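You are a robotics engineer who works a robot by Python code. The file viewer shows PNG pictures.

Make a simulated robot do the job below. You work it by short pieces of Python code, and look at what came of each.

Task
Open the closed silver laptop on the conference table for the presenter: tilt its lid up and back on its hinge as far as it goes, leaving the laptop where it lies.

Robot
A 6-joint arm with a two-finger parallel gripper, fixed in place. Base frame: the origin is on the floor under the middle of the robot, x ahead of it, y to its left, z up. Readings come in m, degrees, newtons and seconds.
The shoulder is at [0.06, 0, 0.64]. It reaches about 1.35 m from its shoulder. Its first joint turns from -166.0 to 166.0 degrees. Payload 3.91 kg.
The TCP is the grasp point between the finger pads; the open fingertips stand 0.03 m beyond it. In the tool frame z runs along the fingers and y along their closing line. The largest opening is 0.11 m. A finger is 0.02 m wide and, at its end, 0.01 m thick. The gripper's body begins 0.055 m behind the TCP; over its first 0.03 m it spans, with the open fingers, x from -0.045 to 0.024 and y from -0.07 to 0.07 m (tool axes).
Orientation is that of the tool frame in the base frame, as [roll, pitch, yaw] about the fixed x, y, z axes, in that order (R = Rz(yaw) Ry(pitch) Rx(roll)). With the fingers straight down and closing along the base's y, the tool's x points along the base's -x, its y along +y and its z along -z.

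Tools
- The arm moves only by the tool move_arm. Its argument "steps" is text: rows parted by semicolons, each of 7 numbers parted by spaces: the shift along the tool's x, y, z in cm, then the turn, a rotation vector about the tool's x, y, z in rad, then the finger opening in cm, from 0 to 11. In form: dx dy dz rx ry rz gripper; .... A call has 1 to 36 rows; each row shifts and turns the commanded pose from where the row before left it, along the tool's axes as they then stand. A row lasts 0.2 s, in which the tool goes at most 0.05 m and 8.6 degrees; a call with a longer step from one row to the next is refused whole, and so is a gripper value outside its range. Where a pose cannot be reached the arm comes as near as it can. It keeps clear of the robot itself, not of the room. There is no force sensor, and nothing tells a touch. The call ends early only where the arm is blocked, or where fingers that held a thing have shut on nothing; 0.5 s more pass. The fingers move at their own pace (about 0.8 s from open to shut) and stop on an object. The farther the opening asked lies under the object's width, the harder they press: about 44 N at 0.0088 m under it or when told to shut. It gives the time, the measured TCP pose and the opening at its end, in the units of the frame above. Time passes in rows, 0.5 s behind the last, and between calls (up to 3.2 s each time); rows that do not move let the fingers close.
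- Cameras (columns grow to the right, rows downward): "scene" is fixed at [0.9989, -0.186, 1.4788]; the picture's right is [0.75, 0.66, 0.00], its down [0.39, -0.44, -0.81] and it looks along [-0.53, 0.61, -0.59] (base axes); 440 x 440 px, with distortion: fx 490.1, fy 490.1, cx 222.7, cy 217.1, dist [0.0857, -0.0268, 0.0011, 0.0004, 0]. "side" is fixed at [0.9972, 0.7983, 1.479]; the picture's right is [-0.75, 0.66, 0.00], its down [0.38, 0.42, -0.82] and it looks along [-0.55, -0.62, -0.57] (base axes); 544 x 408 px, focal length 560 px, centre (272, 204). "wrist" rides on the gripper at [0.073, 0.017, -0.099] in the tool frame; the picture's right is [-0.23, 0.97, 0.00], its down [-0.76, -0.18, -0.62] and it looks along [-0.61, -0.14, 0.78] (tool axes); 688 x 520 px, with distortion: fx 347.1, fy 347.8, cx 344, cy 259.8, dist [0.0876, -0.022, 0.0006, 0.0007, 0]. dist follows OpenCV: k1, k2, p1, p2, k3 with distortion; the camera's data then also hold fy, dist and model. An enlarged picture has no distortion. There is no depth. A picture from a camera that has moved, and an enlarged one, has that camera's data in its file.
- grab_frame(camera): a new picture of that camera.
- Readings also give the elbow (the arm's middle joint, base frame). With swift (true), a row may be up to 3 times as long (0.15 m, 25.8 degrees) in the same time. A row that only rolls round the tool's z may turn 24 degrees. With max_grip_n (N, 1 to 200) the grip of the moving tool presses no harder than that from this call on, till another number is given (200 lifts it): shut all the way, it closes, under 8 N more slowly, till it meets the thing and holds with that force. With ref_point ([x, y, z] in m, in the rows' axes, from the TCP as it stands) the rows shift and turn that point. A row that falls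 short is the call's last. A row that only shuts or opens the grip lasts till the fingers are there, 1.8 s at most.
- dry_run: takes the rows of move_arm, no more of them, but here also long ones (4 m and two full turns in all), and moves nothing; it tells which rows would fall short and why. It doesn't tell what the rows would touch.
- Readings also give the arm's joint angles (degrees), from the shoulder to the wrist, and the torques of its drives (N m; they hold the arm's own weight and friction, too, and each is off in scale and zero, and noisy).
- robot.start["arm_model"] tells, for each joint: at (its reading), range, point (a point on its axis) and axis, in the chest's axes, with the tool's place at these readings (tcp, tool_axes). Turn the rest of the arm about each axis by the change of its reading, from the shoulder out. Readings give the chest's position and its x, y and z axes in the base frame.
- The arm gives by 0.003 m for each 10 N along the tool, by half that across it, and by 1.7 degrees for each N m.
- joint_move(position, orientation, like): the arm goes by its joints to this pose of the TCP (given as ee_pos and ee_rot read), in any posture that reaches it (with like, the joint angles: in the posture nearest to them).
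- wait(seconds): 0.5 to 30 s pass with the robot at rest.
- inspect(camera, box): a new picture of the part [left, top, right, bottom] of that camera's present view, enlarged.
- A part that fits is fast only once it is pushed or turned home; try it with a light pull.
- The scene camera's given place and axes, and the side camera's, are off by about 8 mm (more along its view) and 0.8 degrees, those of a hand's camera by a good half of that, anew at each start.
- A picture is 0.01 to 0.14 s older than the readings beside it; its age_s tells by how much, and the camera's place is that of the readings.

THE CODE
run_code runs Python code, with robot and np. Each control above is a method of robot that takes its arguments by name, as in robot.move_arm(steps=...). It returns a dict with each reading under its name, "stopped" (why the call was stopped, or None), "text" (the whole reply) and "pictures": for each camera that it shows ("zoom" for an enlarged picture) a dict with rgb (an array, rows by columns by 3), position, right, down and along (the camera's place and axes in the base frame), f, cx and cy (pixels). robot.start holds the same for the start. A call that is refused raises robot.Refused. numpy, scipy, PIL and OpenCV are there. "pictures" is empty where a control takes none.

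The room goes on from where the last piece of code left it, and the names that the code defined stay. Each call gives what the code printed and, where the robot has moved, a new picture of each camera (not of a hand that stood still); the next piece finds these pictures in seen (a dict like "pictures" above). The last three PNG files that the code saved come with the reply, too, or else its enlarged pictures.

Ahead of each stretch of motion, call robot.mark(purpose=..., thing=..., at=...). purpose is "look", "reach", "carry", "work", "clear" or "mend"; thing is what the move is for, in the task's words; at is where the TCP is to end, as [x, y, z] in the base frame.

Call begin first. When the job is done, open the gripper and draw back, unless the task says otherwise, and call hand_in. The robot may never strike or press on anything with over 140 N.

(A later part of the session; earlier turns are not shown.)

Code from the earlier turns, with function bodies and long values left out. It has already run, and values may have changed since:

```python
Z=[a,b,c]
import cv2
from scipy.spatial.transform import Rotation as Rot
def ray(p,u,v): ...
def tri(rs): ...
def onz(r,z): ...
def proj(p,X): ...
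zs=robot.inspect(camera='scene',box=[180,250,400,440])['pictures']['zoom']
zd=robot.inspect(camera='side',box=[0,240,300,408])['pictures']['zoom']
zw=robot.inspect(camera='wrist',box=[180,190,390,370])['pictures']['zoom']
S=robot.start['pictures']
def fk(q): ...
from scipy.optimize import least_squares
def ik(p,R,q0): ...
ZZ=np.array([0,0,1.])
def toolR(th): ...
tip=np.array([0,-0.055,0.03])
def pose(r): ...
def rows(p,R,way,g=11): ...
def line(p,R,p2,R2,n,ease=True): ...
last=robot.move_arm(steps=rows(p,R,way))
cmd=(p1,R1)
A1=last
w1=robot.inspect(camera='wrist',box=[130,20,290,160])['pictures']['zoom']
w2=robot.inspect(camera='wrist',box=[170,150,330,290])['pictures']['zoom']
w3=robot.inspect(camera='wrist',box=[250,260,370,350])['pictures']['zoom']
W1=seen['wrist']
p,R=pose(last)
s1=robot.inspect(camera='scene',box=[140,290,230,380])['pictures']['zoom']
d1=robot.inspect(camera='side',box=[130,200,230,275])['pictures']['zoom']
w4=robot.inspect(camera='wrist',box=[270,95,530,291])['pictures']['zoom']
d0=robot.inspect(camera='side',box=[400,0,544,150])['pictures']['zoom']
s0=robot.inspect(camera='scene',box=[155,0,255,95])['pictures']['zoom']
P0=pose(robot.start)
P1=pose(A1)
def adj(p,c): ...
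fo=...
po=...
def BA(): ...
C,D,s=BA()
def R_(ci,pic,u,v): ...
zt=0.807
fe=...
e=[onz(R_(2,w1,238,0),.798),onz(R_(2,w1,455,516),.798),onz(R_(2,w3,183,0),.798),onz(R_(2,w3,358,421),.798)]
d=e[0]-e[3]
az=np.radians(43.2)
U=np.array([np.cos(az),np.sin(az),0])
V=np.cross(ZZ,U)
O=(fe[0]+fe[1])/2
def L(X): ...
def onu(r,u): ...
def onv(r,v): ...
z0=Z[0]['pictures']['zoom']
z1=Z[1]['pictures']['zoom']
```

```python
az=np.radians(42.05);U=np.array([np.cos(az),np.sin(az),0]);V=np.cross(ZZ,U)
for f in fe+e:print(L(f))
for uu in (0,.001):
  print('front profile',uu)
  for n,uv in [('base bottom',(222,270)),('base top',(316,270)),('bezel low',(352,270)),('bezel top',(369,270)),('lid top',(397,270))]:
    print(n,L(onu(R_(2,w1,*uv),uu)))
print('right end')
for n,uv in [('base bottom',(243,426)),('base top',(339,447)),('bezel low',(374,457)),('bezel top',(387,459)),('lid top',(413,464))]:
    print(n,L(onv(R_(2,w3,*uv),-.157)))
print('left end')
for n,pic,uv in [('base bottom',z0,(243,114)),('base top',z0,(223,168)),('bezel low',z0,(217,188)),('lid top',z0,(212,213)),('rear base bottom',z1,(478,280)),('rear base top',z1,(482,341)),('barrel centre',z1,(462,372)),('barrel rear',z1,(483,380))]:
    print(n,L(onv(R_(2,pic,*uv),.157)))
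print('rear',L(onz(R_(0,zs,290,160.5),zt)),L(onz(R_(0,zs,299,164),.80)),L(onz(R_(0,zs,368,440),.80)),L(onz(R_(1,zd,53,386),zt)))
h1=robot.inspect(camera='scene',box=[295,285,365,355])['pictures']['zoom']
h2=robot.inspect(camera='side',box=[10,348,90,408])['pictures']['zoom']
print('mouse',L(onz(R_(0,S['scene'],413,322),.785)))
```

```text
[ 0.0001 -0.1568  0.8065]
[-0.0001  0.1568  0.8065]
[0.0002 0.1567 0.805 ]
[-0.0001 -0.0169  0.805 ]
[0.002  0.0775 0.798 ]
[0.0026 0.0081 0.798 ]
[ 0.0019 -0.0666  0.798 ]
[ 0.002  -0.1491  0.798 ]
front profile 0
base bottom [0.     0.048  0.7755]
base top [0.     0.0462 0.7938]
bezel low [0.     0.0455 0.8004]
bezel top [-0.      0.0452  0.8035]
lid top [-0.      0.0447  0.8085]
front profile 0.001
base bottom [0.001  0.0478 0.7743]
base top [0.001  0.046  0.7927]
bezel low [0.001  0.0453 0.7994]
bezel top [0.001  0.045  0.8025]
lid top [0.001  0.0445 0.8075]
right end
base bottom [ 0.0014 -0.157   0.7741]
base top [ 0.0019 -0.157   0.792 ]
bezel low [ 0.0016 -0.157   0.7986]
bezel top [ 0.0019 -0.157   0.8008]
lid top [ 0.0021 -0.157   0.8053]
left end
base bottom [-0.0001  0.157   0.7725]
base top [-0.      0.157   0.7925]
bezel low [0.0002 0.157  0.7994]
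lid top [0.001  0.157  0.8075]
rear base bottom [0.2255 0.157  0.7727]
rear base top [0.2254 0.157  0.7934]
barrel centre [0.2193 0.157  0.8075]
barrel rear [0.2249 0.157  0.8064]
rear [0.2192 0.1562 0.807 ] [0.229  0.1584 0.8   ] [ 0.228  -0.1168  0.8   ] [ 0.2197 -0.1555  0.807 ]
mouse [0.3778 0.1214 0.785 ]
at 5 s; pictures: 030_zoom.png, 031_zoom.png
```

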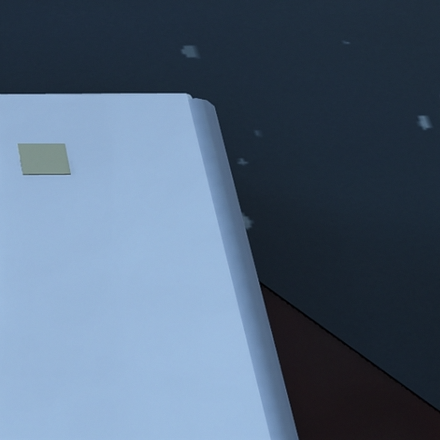

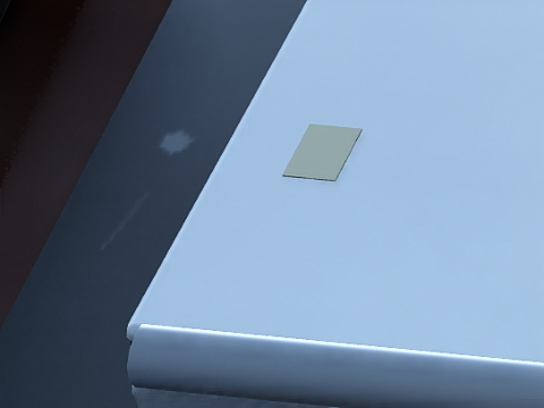

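```python
for (p,R),w in ((P0,S['wrist']),(P1,W1),(cmd,W1)):
    print(R.T@(w['position']-p),R.T@w['right'],R.T@w['along'])
for P in (P1,cmd): print(L(P[0]+P[1]@tip))
# finger tip as seen by the adjusted wrist camera
wa=adj(W1,C[2]);M=np.c_[wa['right'],wa['down'],wa['along']]
tipc=M.T@(P1[0]+P1[1]@tip-wa['position']);print(tipc)
def tip_from_cam(w):
    wa=adj(w,C[2]);return wa['position']+np.c_[wa['right'],wa['down'],wa['along']]@tipc
print(tip_from_cam(S['wrist']),P0[0]+P0[1]@tip)
```

```text
[ 0.0744  0.0157 -0.099 ] [-0.2261  0.9741 -0.0012] [-0.6089 -0.1404  0.7806]
[ 0.0727  0.018  -0.0983] [-0.2269  0.974  -0.0001] [-0.607  -0.1413  0.7821]
[ 0.0726  0.0192 -0.1003] [-0.2268  0.974  -0.0044] [-0.6101 -0.1385  0.7802]
[-0.0608 -0.0006  0.8294]
[-0.0596  0.      0.827 ]
[-0.0573 -0.0086  0.1582]
[0.3641 0.4122 1.1543] [0.3654 0.4143 1.1535]
at 5 s; pictures: none, as the robot has not moved
```

```python
def T(u,z,th,v=0):
    R=toolR(th);return O+u*U+v*V+z*ZZ-R@tip,R
def go(way,purpose,g=11,**k):
    global last,cmd
    robot.mark(purpose=purpose,thing='laptop lid',at=[float(x) for x in way[-1][0]])
    last=robot.move_arm(steps=rows(*cmd,way,g),**k);cmd=way[-1]
    print(last['text']);p,R=pose(last);print('tip cmd',L(cmd[0]+cmd[1]@tip),'meas',L(p+R@tip),'cam',L(tip_from_cam(last['pictures']['wrist'])))
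go(line(*cmd,*T(-.008,.797,32),6),'reach');A2=last
w6=robot.inspect(camera='wrist',box=[150,170,290,276])['pictures']['zoom']
s2=robot.inspect(camera='scene',box=[165,350,235,420])['pictures']['zoom']
w7=robot.inspect(camera='wrist',box=[100,50,400,277])['pictures']['zoom']
```

```text
time: 6.4
ee_pos: [0.6467, 0.1599, 0.8621]
ee_rot: [122.0, -0.1, 132.3]
finger_gap: 0.1099
joint angles: [-5.3, -6.8, 0.0, 130.2, 82.7, 31.0, -13.1]
joint torques: [-1.5, -19.09, 1.42, -23.05, 0.75, 0.1, -0.34]
elbow: [0.0361, 0.0011, 1.2346]
joints allow a turn about the tool's z of: [180.0, -160.0]
chest position: [0.062, 0.0003, 0.6405]
chest axes: [[1.0, 0.0, -0.0025], [0.0, 1.0, -0.0002], [0.0025, 0.0002, 1.0]]
Traceback (most recent call last):
  File "code14", line 8, in <module>
    go(line(*cmd,*T(-.008,.797,32),6),'reach');A2=last
    ~~^^^^^^^^^^^^^^^^^^^^^^^^^^^^^^^^^^^^^^^^
  File "code14", line 7, in go
    print(last['text']);p,R=pose(last);print('tip cmd',L(cmd[0]+cmd[1]@tip),'meas',L(p+R@tip),'cam',L(tip_from_cam(last['pictures']['wrist'])))
                                                                                                                   ~~~~~~~~~~~~~~~~^^^^^^^^^
KeyError: 'wrist'
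at 6 s; pictures: scene, wrist, side
```

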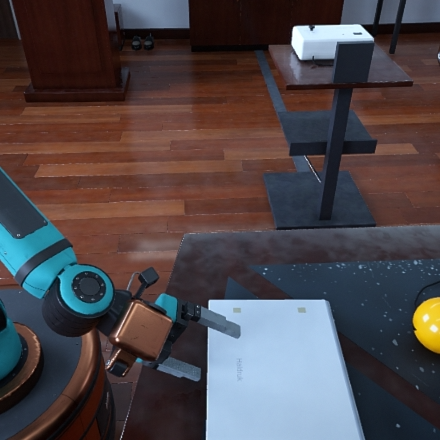

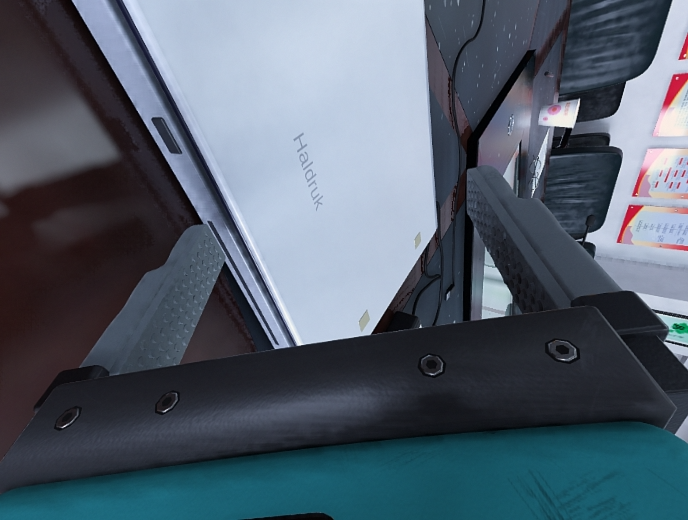

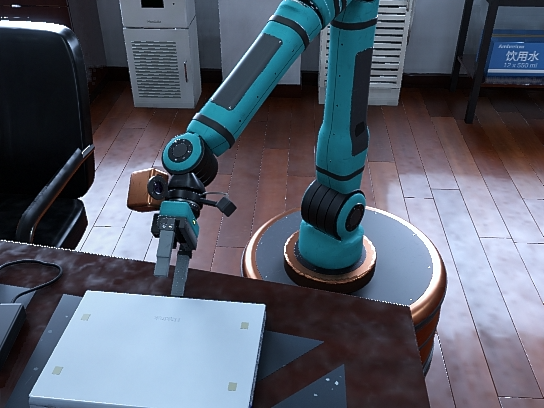

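```python
def report():
    p,R=pose(last);print('tip cmd',L(cmd[0]+cmd[1]@tip),'meas',L(p+R@tip),'cam',L(tip_from_cam(robot.grab_frame(camera='wrist')['pictures']['wrist'])))
def go(way,purpose,g=11,**k):
    global last,cmd
    robot.mark(purpose=purpose,thing='laptop lid',at=[float(x) for x in way[-1][0]])
    last=robot.move_arm(steps=rows(*cmd,way,g),**k);cmd=way[-1]
    print(last['text']);report()
A2=last;report();W2=seen['wrist']
w6=robot.inspect(camera='wrist',box=[130,105,350,271])['pictures']['zoom']
s2=robot.inspect(camera='scene',box=[175,340,245,410])['pictures']['zoom']
d2=robot.inspect(camera='side',box=[135,265,225,332])['pictures']['zoom']
p,R=pose(last)
for x in (.0095,-.0095):
    X=p+R@np.array([x,-.055,.03]);print(proj(adj(w6,C[2]),X),proj(adj(s2,C[0]),X),proj(adj(d2,C[1]),X))
```

```text
tip cmd [-0.008  0.     0.797] meas [-0.01   -0.0004  0.7996] cam [-0.0121  0.001   0.798 ]
[258.3163 368.3616] [166.0157 180.8171] [280.522  191.7758]
[315.1284 472.0512] [164.6086 242.3116] [216.137  187.1685]
at 6 s; pictures: 035_zoom.png, 036_zoom.png, 037_zoom.png
```

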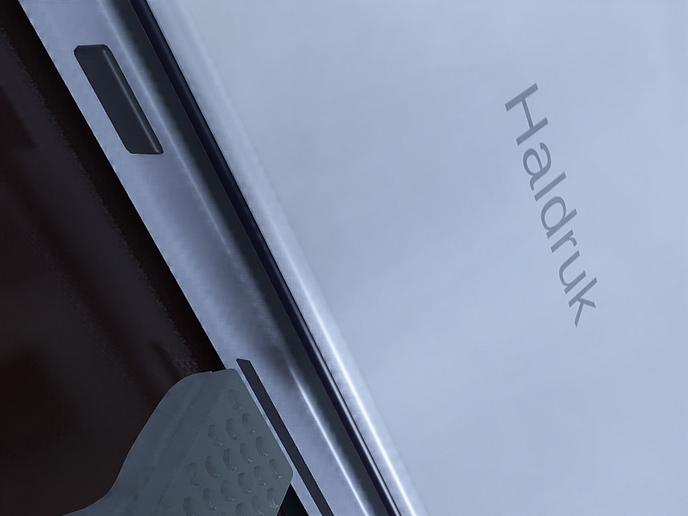

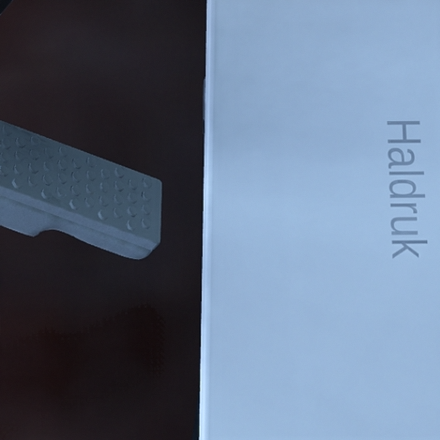

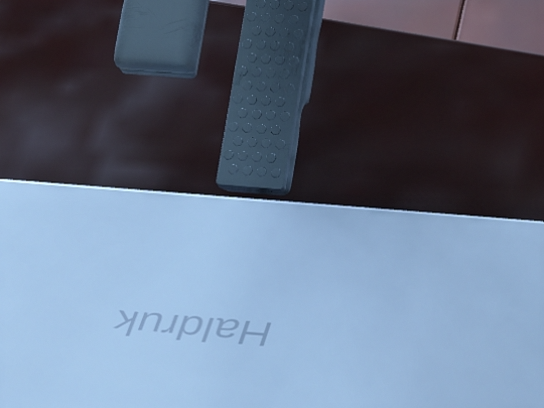

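```python
for a,b,c in (((161,180),(280,191),(236,369)),((160,241),(217,185),(293,472))):
    X,er=tri([R_(0,s2,*a),R_(1,d2,*b)]);print('scene+side',L(X),er)
    X,er=tri([R_(0,s2,*a),R_(2,w6,*c)]);print('scene+wrist',L(X),er)
print('lid edge',L(onz(R_(0,s2,204,180),.804)),L(onz(R_(0,s2,202.5,260),.804)),L(onz(R_(1,d2,250,198),.807)))
for n,uv in [('base bottom',(201,330)),('base top',(327,440)),('bezel low',(349,440)),('bezel top',(360,440)),('lid top',(387,440))]:
    print(n,L(onu(R_(2,w6,*uv),0)))
print('H',L(tri([R_(0,s2,403,121),R_(1,d2,266,334)])[0]),L(tri([R_(0,s2,403,121),R_(2,w6,521,95)])[0]))
im=w6['rgb'].astype(float).mean(2);print(im[440,305:395].round())
im=s2['rgb'].astype(float).mean(2);print(im[210,150:215].round())
```

```text
scene+side [-0.0111  0.009   0.7994] [0.0005 0.0005]
scene+wrist [-0.0118  0.0103  0.798 ] [0.0004 0.0004]
scene+side [-0.011  -0.0098  0.7997] [0.0002 0.0002]
scene+wrist [-0.0117 -0.0085  0.7978] [0.0005 0.0005]
lid edge [0.0001 0.0059 0.804 ] [ 0.     -0.0185  0.804 ] [0.0009 0.0036 0.807 ]
base bottom [-0.      0.0053  0.7705]
base top [-0.     -0.0134  0.7897]
bezel low [ 0.     -0.0122  0.7957]
bezel top [-0.     -0.0116  0.7986]
lid top [-0.     -0.0101  0.8055]
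H [0.0528 0.0213 0.8077] [0.0523 0.0225 0.8054]
[141. 143. 142. 138. 139. 136. 134. 133. 130. 129. 129. 130. 129. 130.
 131. 130. 133. 134. 128. 138. 155. 193. 229. 222. 190. 160. 138. 129.
 119. 110.  95.  78.  65.  59.  52.  51.  53.  51.  50.  51.  51.  49.
  51.  50.  49.  59.  35.  21.  26.  27.  29.  34.  42.  72. 150. 201.
 185. 119.  53. 122. 162. 169. 177. 173. 181. 186. 189. 192. 198. 205.
 219. 239. 251. 250. 240. 222. 212. 204. 202. 199. 200. 201. 200. 198.
 199. 198. 190. 187. 183. 184.]
[ 84.  83.  87.  86.  85.  85.  84.  85.  83.  87.  85.  51.  29.  31.
  30.  30.  29.  30.  30.  30.  29.  29.  29.  29.  30.  29.  29.  29.
  29.  28.  29.  30.  28.  28.  29.  29.  29.  28.  30.  29.  29.  29.
  29.  29.  28.  29.  29.  28.  28.  28.  31.  23.  33. 140. 222. 202.
 212. 210. 198. 190. 189. 186. 178. 180. 182.]
at 6 s; pictures: none, as the robot has not moved
```

```python
go([T(-.005,.7957,32),T(-.001,.7947,32),T(.0025,.7944,32),T(.0048,.7944,32)],'reach');A3=last
w8=robot.inspect(camera='wrist',box=[130,105,350,271])['pictures']['zoom']
s3=robot.inspect(camera='scene',box=[175,340,245,410])['pictures']['zoom']
d3=robot.inspect(camera='side',box=[135,265,225,332])['pictures']['zoom']
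```

```text
time: 7.4
ee_pos: [0.6575, 0.1676, 0.8594]
ee_rot: [122.0, -0.1, 132.2]
finger_gap: 0.1099
joint angles: [-6.2, -5.7, 0.0, 129.3, 83.3, 30.2, -13.2]
joint torques: [-1.62, -18.6, 1.17, -23.9, 1.04, 0.02, -0.46]
elbow: [0.0483, -0.0009, 1.2335]
joints allow a turn about the tool's z of: [180.0, -160.0]
chest position: [0.0619, 0.0003, 0.6405]
chest axes: [[1.0, 0.0, -0.0023], [0.0, 1.0, -0.0001], [0.0023, 0.0001, 1.0]]
tip cmd [ 0.0048 -0.      0.7944] meas [ 0.0032 -0.0019  0.7969] cam [ 0.0016 -0.001   0.7958]
at 7 s; pictures: scene, wrist, side, 040_zoom.png, 041_zoom.png, 042_zoom.png
```

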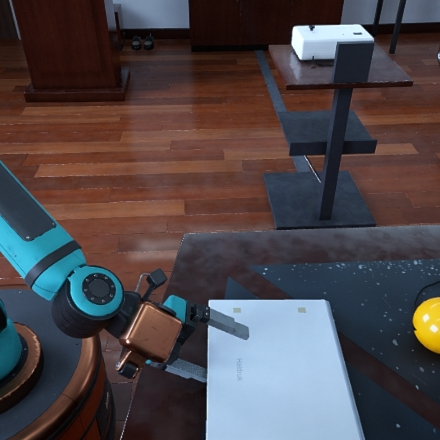

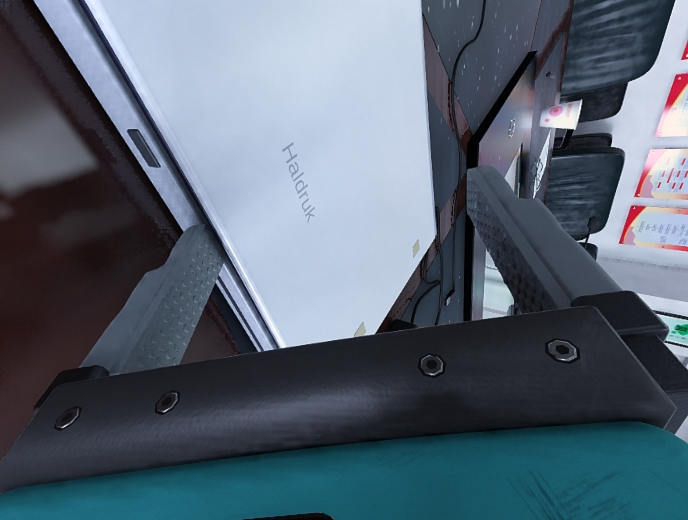

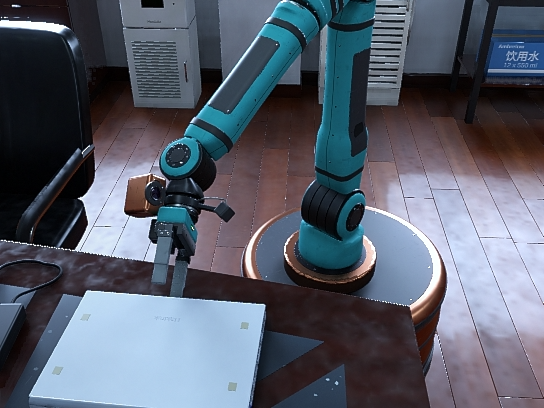

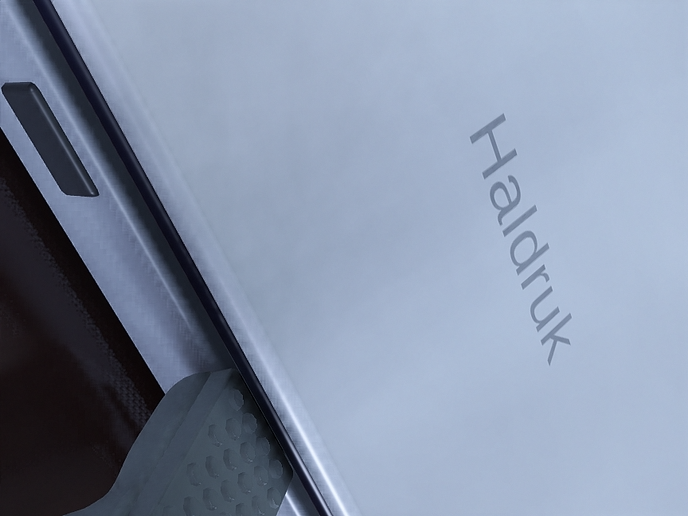

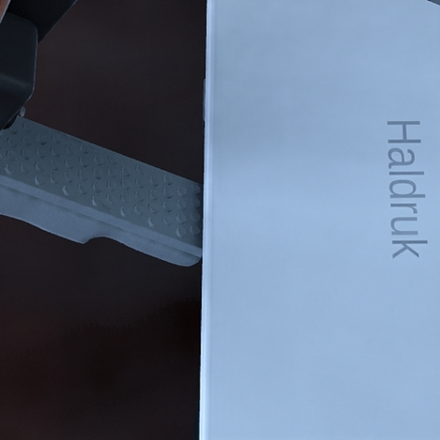

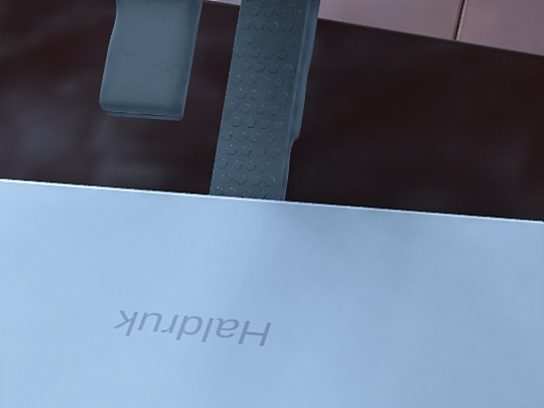

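```python
HU,HZ=0.224,0.7978
def Pz(a,r,th):
    a=np.radians(a);return T(HU-r*np.cos(a),HZ+r*np.sin(a),th)
go([Pz(-.45,.2183,32),Pz(.1,.2176,32),Pz(.9,.2171,31.7),Pz(2,.2168,31),Pz(3.5,.2165,29.7),Pz(5.3,.2162,28),Pz(7,.2159,26.3),Pz(8,.2157,25.3)],'work');A4=last
w9=robot.inspect(camera='wrist',box=[130,105,350,271])['pictures']['zoom']
s4=robot.inspect(camera='scene',box=[175,330,245,400])['pictures']['zoom']
```

```text
time: 9.4
ee_pos: [0.6563, 0.1662, 0.8917]
ee_rot: [115.8, 0.0, 132.2]
finger_gap: 0.1099
joint angles: [-5.3, -7.3, 0.0, 129.3, 91.5, 32.8, -19.8]
joint torques: [-2.47, -20.67, 0.86, -26.79, 1.53, 0.94, -0.18]
elbow: [0.0317, -0.0039, 1.2346]
joints allow a turn about the tool's z of: [190.0, -150.0]
chest position: [0.0619, 0.0002, 0.6405]
chest axes: [[1.0, 0.0, -0.0023], [0.0, 1.0, 0.0], [0.0023, 0.0, 1.0]]
tip cmd [0.0104 0.     0.8278] meas [ 0.0081 -0.0023  0.8291] cam [ 0.0056 -0.0001  0.8288]
at 9 s; pictures: scene, wrist, side, 046_zoom.png, 047_zoom.png
```

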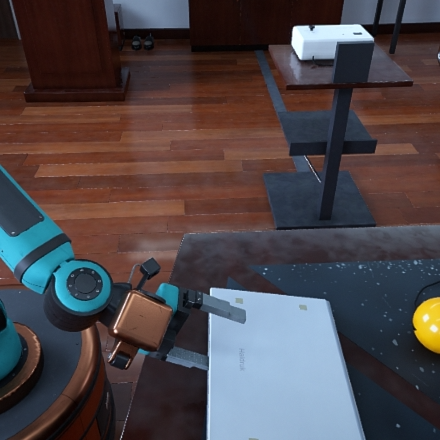

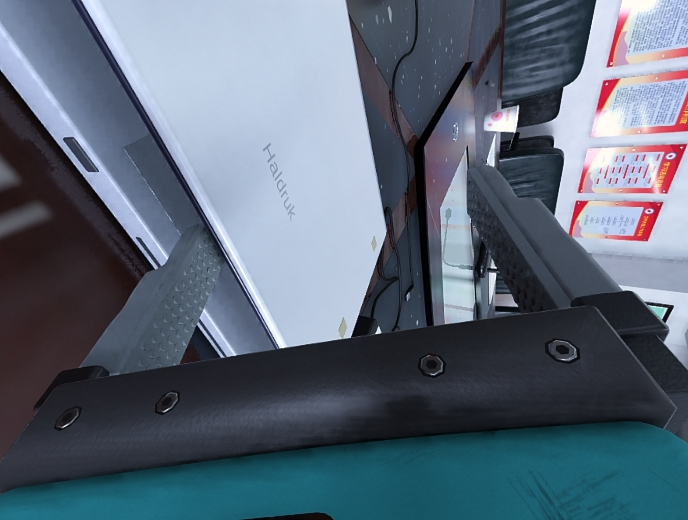

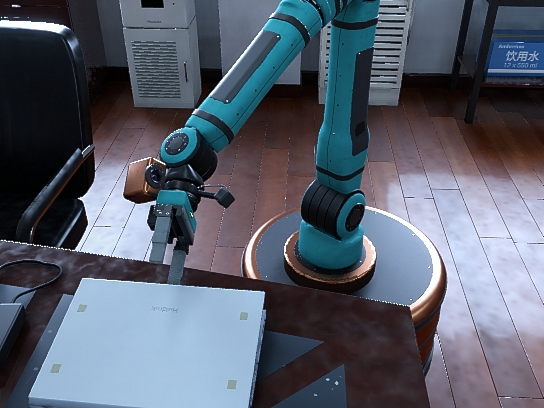

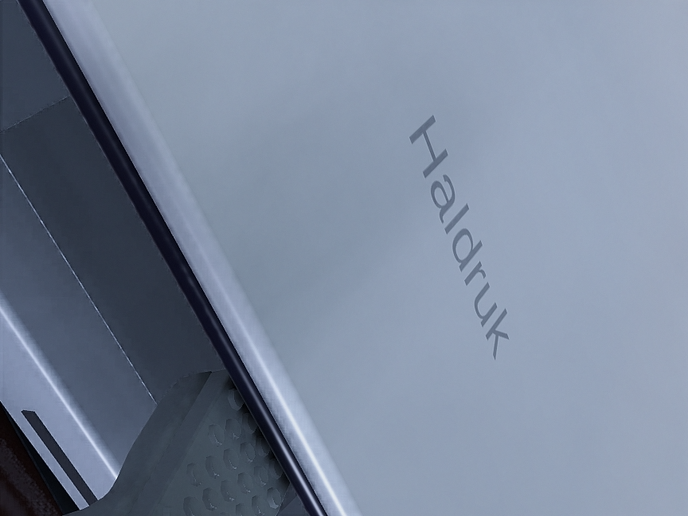

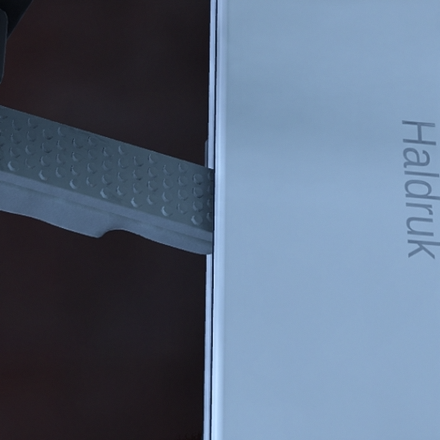

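```python
def rr(a): return np.interp(a,[8,16,40,200],[.2157,.2147,.209,.209])
def tt(a): return np.interp(a,[8,15,25,45,60,75,90,110,135,180],[25.3,22,20,20,22,27,34,44,57,80])
def arc(a0,a1,n):
    s=(1-np.cos(np.pi*np.arange(1,n+1)/n))/2
    return [Pz(a,rr(a),tt(a)) for a in a0+(a1-a0)*s]
q=np.array(last['joint angles'])
for a in range(10,160,10):
    q,e_=ik(*Pz(a,rr(a),tt(a)),q);print(a,q.round(0),round(e_,4))
go(arc(8,70,18),'work');A5=last
```

```text
10 [ -6.  -7.   0. 129.  94.  33. -22.] 0.0
20 [ -6.  -8.   0. 127.  96.  34. -21.] 0.0
30 [ -7.  -8.   0. 124.  93.  33. -17.] 0.0
40 [ -8.  -7.   0. 120.  89.  31. -11.] 0.0
50 [-10.  -6.   0. 116.  83.  30.  -4.] 0.0
60 [-12.  -4.   0. 111.  75.  29.   5.] 0.0
70 [-14.  -1.   0. 105.  63.  29.  18.] 0.0
80 [-16.   3.   0.  98.  50.  30.  31.] 0.0
90 [-18.   7.   0.  92.  38.  34.  43.] 0.0
100 [-20.  12.   0.  85.  29.  38.  52.] 0.0
110 [-21.  17.   0.  78.  22.  44.  59.] 0.0
120 [-22.  22.   0.  71.  17.  49.  64.] 0.0
130 [-24.  27.   0.  64.  13.  55.  67.] 0.0
140 [-24.  32.   0.  57.  10.  61.  70.] 0.0
150 [-25.  38.   0.  51.   8.  67.  72.] 0.0
time: 13.5
ee_pos: [0.7607, 0.263, 1.0604]
ee_rot: [115.6, 0.0, 132.1]
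finger_gap: 0.1099
joint angles: [-13.9, -1.2, 0.0, 104.7, 61.3, 28.9, 18.9]
joint torques: [-2.96, -28.7, 0.93, -26.62, 1.15, -0.8, -0.22]
elbow: [0.0945, 0.0102, 1.2339]
joints allow a turn about the tool's z of: [150.0, -190.0]
chest position: [0.0625, -0.0003, 0.6402]
chest axes: [[1.0, 0.0, -0.003], [0.0, 1.0, -0.0005], [0.003, 0.0005, 1.0]]
tip cmd [ 0.1525 -0.      0.9942] meas [ 0.1507 -0.0003  0.9978] cam [ 0.1488 -0.0001  0.9962]
at 13 s; pictures: scene, wrist, side
```

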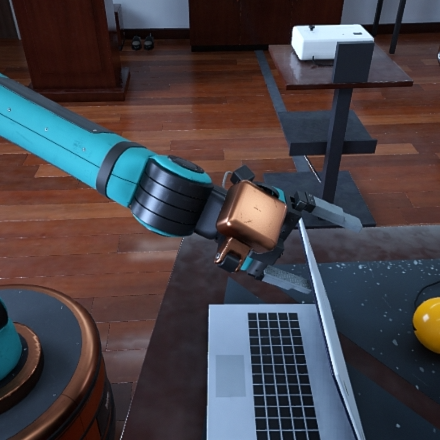

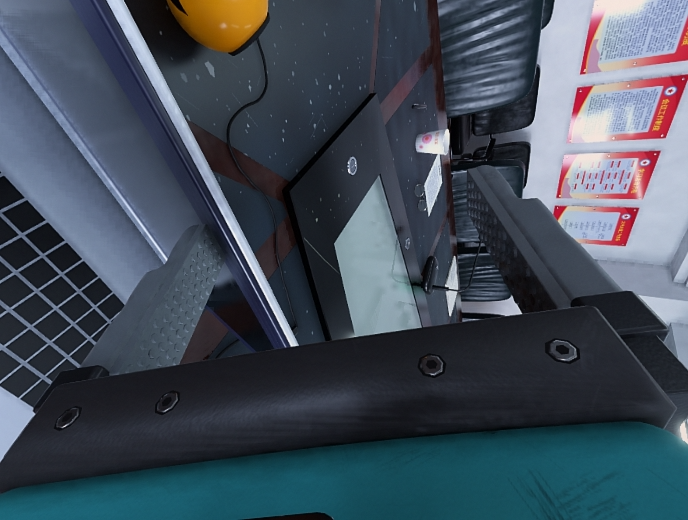

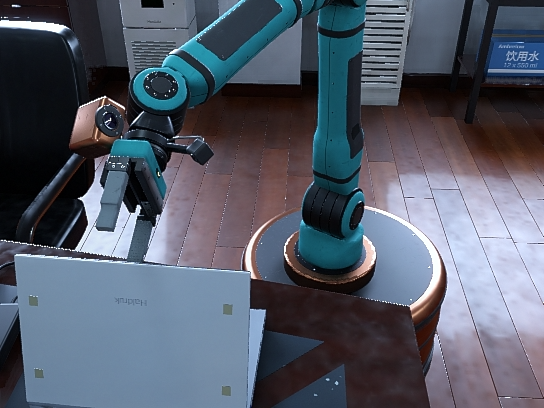

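```python
def basepic(): return robot.inspect(camera='scene',box=[195,285,270,360])['pictures']['zoom']
b70=basepic()
l70=robot.inspect(camera='scene',box=[270,205,370,305])['pictures']['zoom']
e70=robot.inspect(camera='side',box=[190,255,290,330])['pictures']['zoom']
```

```text
at 13 s; pictures: 052_zoom.png, 053_zoom.png, 054_zoom.png
```

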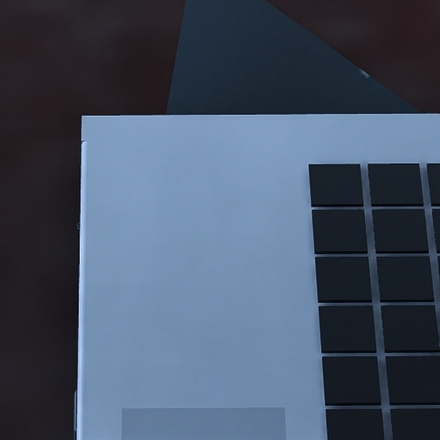

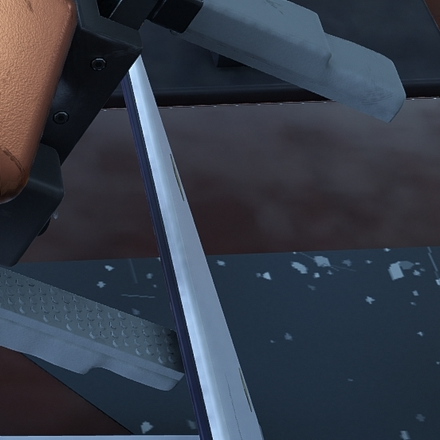

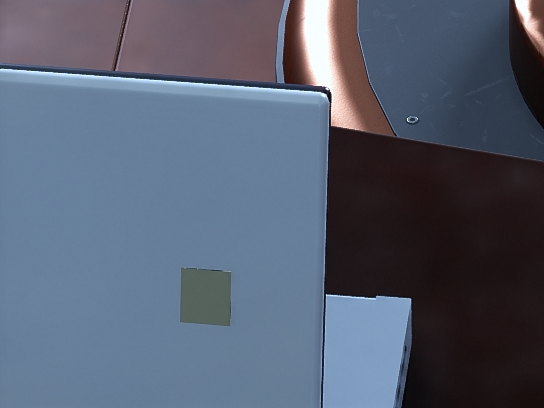

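```python
print('base corner',L(onz(R_(0,b70,81.5,115.5),.7925)),L(onz(R_(1,e70,411,298),.7925)))
m1a=L(D['m1']);m2a=L(D['m2'])
m1b=L(tri([R_(1,e70,206,297),R_(0,l70,178,178)])[0]);print(m1a,m2a,m1b)
c=L(tri([R_(1,e70,326,96),R_(0,l70,139,56)])[0]);print('corner',c)
h=np.array([.221,.800])
def ang(X): d=X[[0,2]]-h;return np.degrees(np.arctan2(d[1],-d[0])),np.hypot(*d)
print(ang(m1a),ang(m1b),ang(c))
W5=seen['wrist']
print('yellow',L(onz(R_(2,W5,215,50),.78)),L(onz(R_(2,W5,168,0),.78)),'monitor',L(onz(R_(2,W5,283,190),.77)))
```

```text
base corner [0.0004 0.1592 0.7925] [-0.0007  0.158   0.7925]
[0.0527 0.1302 0.8071] [0.1727 0.1301 0.8068] [0.1721 0.1304 0.9608]
corner [0.1536 0.1548 1.0051]
(np.float64(2.4003359751935216), np.float64(0.16841236073951504)) (np.float64(73.10227906856102), np.float64(0.16808391947088003)) (np.float64(71.7977009022505), np.float64(0.2159249351256034))
yellow [0.4137 0.0415 0.78  ] [0.3802 0.09   0.78  ] monitor [ 0.4466 -0.1533  0.77  ]
at 13 s; pictures: none, as the robot has not moved
```

```python
def shift(a,b):
    A=cv2.cvtColor(a['rgb'],cv2.COLOR_RGB2GRAY).astype(np.float32);B=cv2.cvtColor(b['rgb'],cv2.COLOR_RGB2GRAY).astype(np.float32)
    t=A[100:260,60:360];m=cv2.matchTemplate(B,t,cv2.TM_CCOEFF_NORMED);_,sc,_,(x,y)=cv2.minMaxLoc(m)
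    return x-60,y-100,round(sc,3)
go(arc(70,105,12),'work');A6=last
b=basepic();print('base shift px (3.2 px/mm)',shift(b70,b))
l=robot.inspect(camera='scene',box=[320,190,440,310])['pictures']['zoom']
```

```text
time: 16.8
ee_pos: [0.8688, 0.358, 1.0653]
ee_rot: [131.5, 0.0, 132.1]
finger_gap: 0.1099
joint angles: [-20.2, 13.7, 0.0, 81.2, 25.1, 41.2, 55.7]
joint torques: [-1.69, -44.49, 1.55, -24.93, 0.56, -1.32, -0.31]
elbow: [0.2315, 0.0649, 1.2055]
joints allow a turn about the tool's z of: [110.0, -220.0]
chest position: [0.0628, 0.0027, 0.6389]
chest axes: [[1.0, 0.0, -0.0041], [-0.0001, 1.0, -0.0011], [0.0041, 0.0011, 1.0]]
tip cmd [ 0.2781 -0.      0.9997] meas [ 0.2773 -0.0022  1.0042] cam [ 0.2751 -0.0011  1.0033]
base shift px (3.2 px/mm) (0, 0, 0.999)
at 17 s; pictures: scene, wrist, side, 057_zoom.png, 058_zoom.png
```

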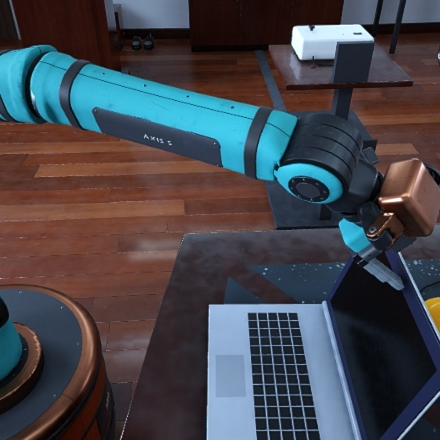

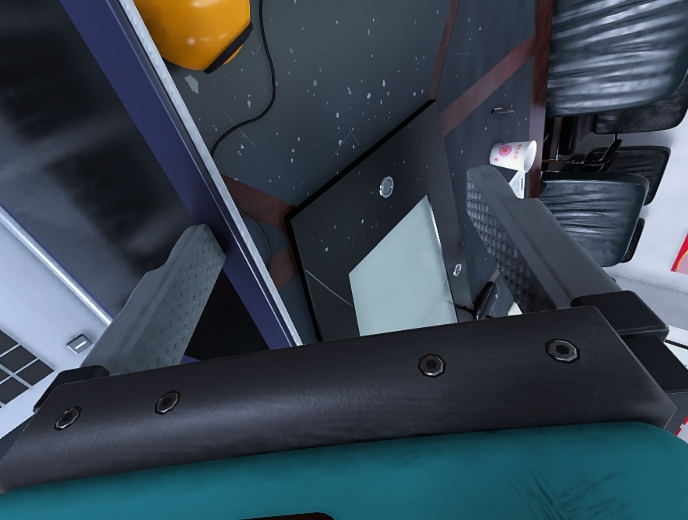

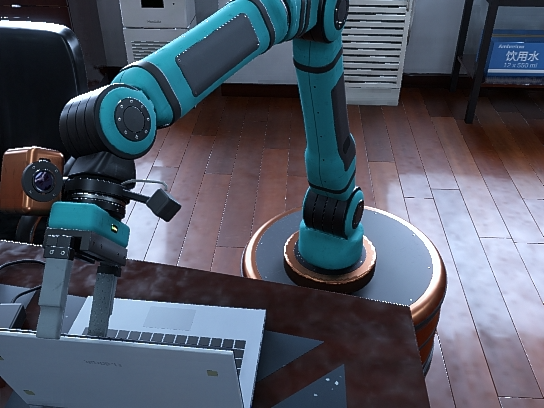

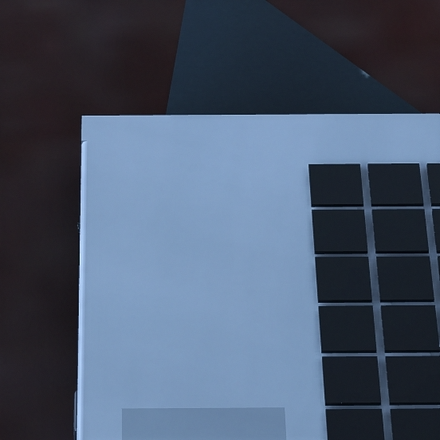

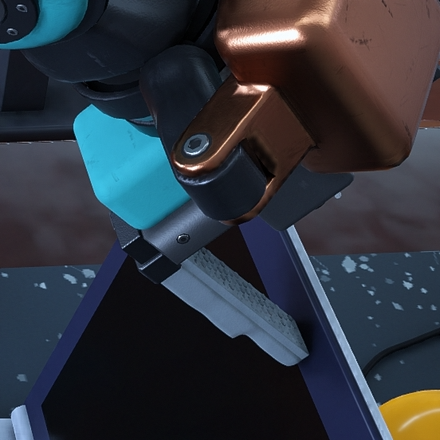

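```python
a=105
while a<141:
    way=[Pz(x,rr(x),tt(x)) for x in (a+1.5,a+3)];a+=3
    robot.mark(purpose='work',thing='laptop lid',at=[float(x) for x in way[-1][0]])
    last=robot.move_arm(steps=rows(*cmd,way));cmd=way[-1]
    b=basepic();sh=shift(b70,b);p,R=pose(last)
    print(a,sh,last['stopped'],last['joint torques'],L(p+R@tip)-L(cmd[0]+cmd[1]@tip))
    if max(abs(sh[0]),abs(sh[1]))>=2 or sh[2]<.95 or last['stopped']: break
```

```text
108 (0, 0, 0.999) None [-2.19, -45.39, 1.46, -25.61, 0.44, -1.3, -0.31] [-0.0017 -0.0016  0.0046]
111 (0, 0, 0.998) None [-2.52, -45.86, 1.4, -25.92, 0.54, -1.74, -0.25] [-0.003  -0.0025  0.0045]
114 (0, 0, 0.998) None [-2.39, -46.83, 1.79, -24.56, 0.62, -1.3, -0.28] [-0.0028 -0.0025  0.0024]
117 (0, 0, 0.998) None [-2.07, -48.62, 2.25, -23.85, 0.5, -1.28, -0.24] [-0.0005 -0.0014  0.0039]
120 (0, 0, 0.998) None [-1.57, -51.86, 2.12, -25.16, 0.56, -1.18, -0.31] [-0.0015 -0.0018  0.0046]
123 (0, 0, 0.998) None [-2.15, -52.12, 1.71, -24.37, 0.53, -1.38, -0.24] [-0.001  -0.0012  0.0033]
126 (1, -3, 0.989) None [-2.5, -52.02, 2.3, -25.39, 0.4, -2.03, -0.38] [-0.0035 -0.0022  0.0039]
at 22 s; pictures: scene, wrist, side, 069_zoom.png, 071_zoom.png, 073_zoom.png
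```

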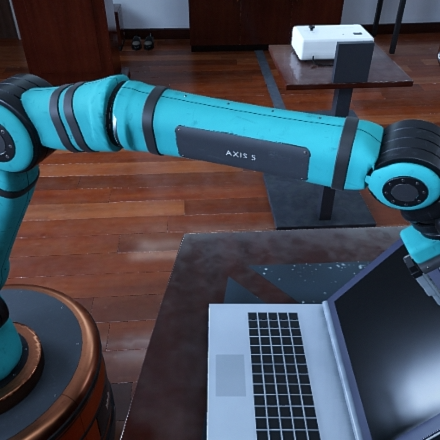

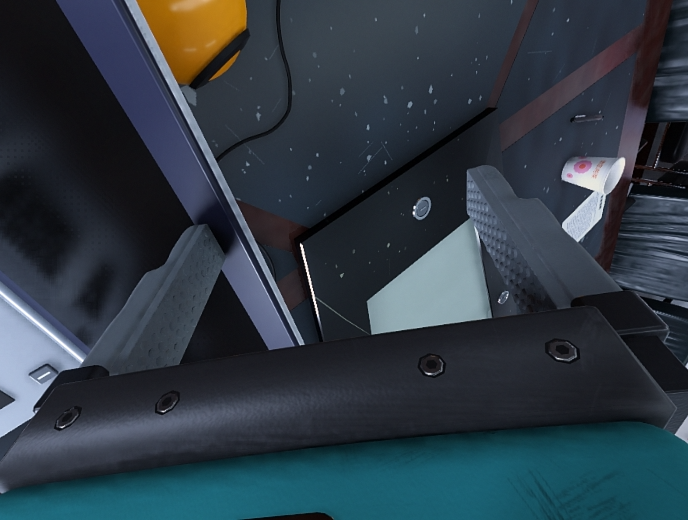

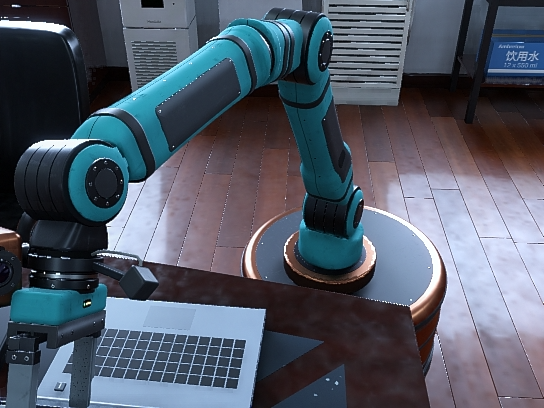

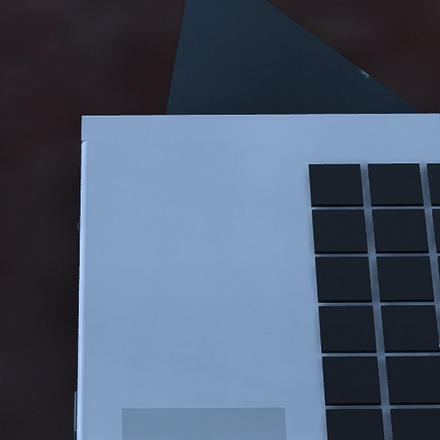

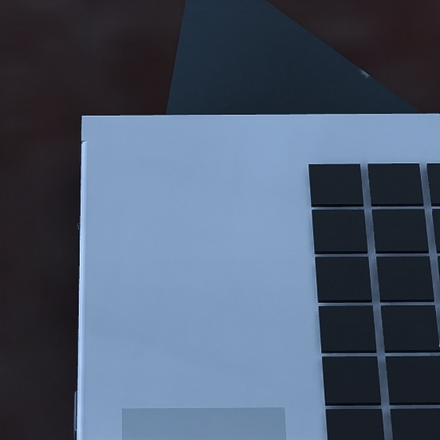

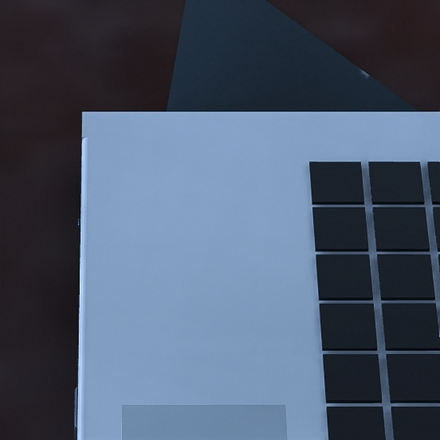

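```python
go(line(*cmd,cmd[0]-0.15*U+0.15*ZZ,cmd[1],12),'clear')
b=basepic();print(shift(b70,b))
f1=robot.inspect(camera='scene',box=[200,200,440,440])['pictures']['zoom']
```

```text
time: 25.2
ee_pos: [0.8156, 0.3115, 1.1757]
ee_rot: [142.0, -0.1, 131.9]
finger_gap: 0.1099
joint angles: [-18.9, 11.2, 0.0, 70.0, 15.6, 63.7, 64.4]
joint torques: [-1.43, -39.86, 1.66, -24.54, 0.5, -1.08, -0.26]
elbow: [0.2127, 0.0535, 1.2137]
joints allow a turn about the tool's z of: [100.0, -230.0]
chest position: [0.0626, 0.0025, 0.6389]
chest axes: [[1.0, 0.0, -0.0038], [0.0, 1.0, -0.001], [0.0038, 0.001, 1.0]]
tip cmd [ 0.1968 -0.      1.1169] meas [ 0.1958 -0.0009  1.1182] cam [ 0.1929 -0.0009  1.1186]
(0, 0, 0.998)
at 25 s; pictures: scene, wrist, side, 077_zoom.png, 078_zoom.png
```

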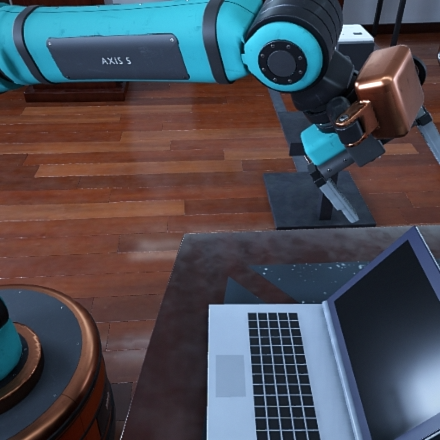

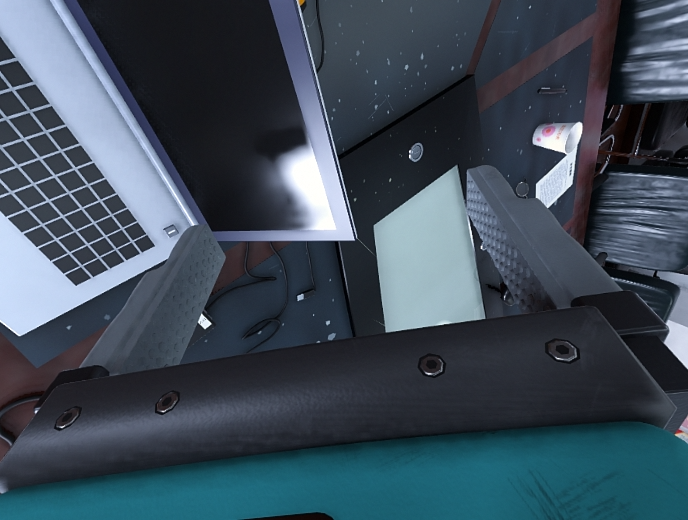

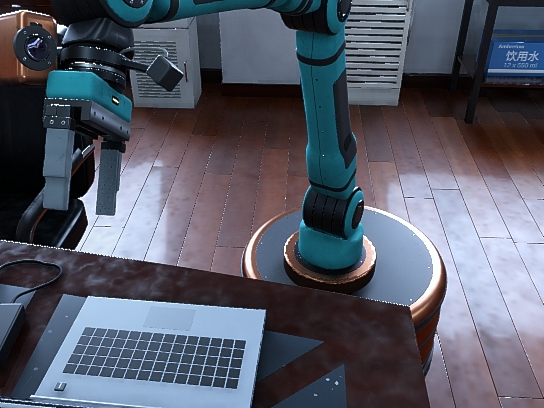

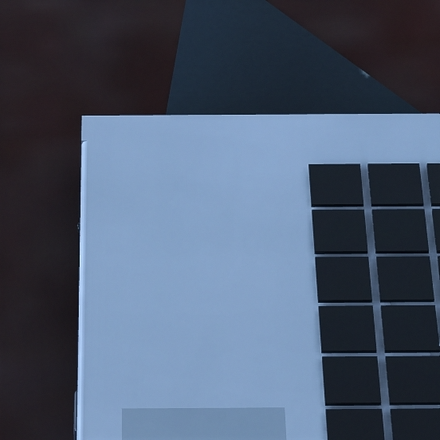

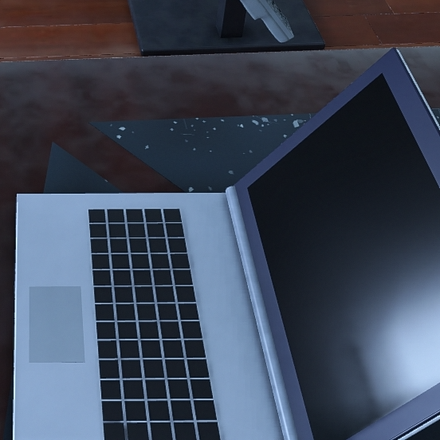

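```python
c=L(onv(R_(0,f1,393,48),.158));print(c,ang(c))
c=L(onv(R_(2,seen['wrist'],353,240),-.157));print(c,ang(c))
```

```text
[0.3477 0.158  0.9798] (np.float64(125.1687076245364), np.float64(0.2199684809468541))
[ 0.3439 -0.157   0.9785] (np.float64(124.5527338237297), np.float64(0.21673868413897932))
at 25 s; pictures: none, as the robot has not moved
```

Request:
hand_in()

```text
Handed in.
```

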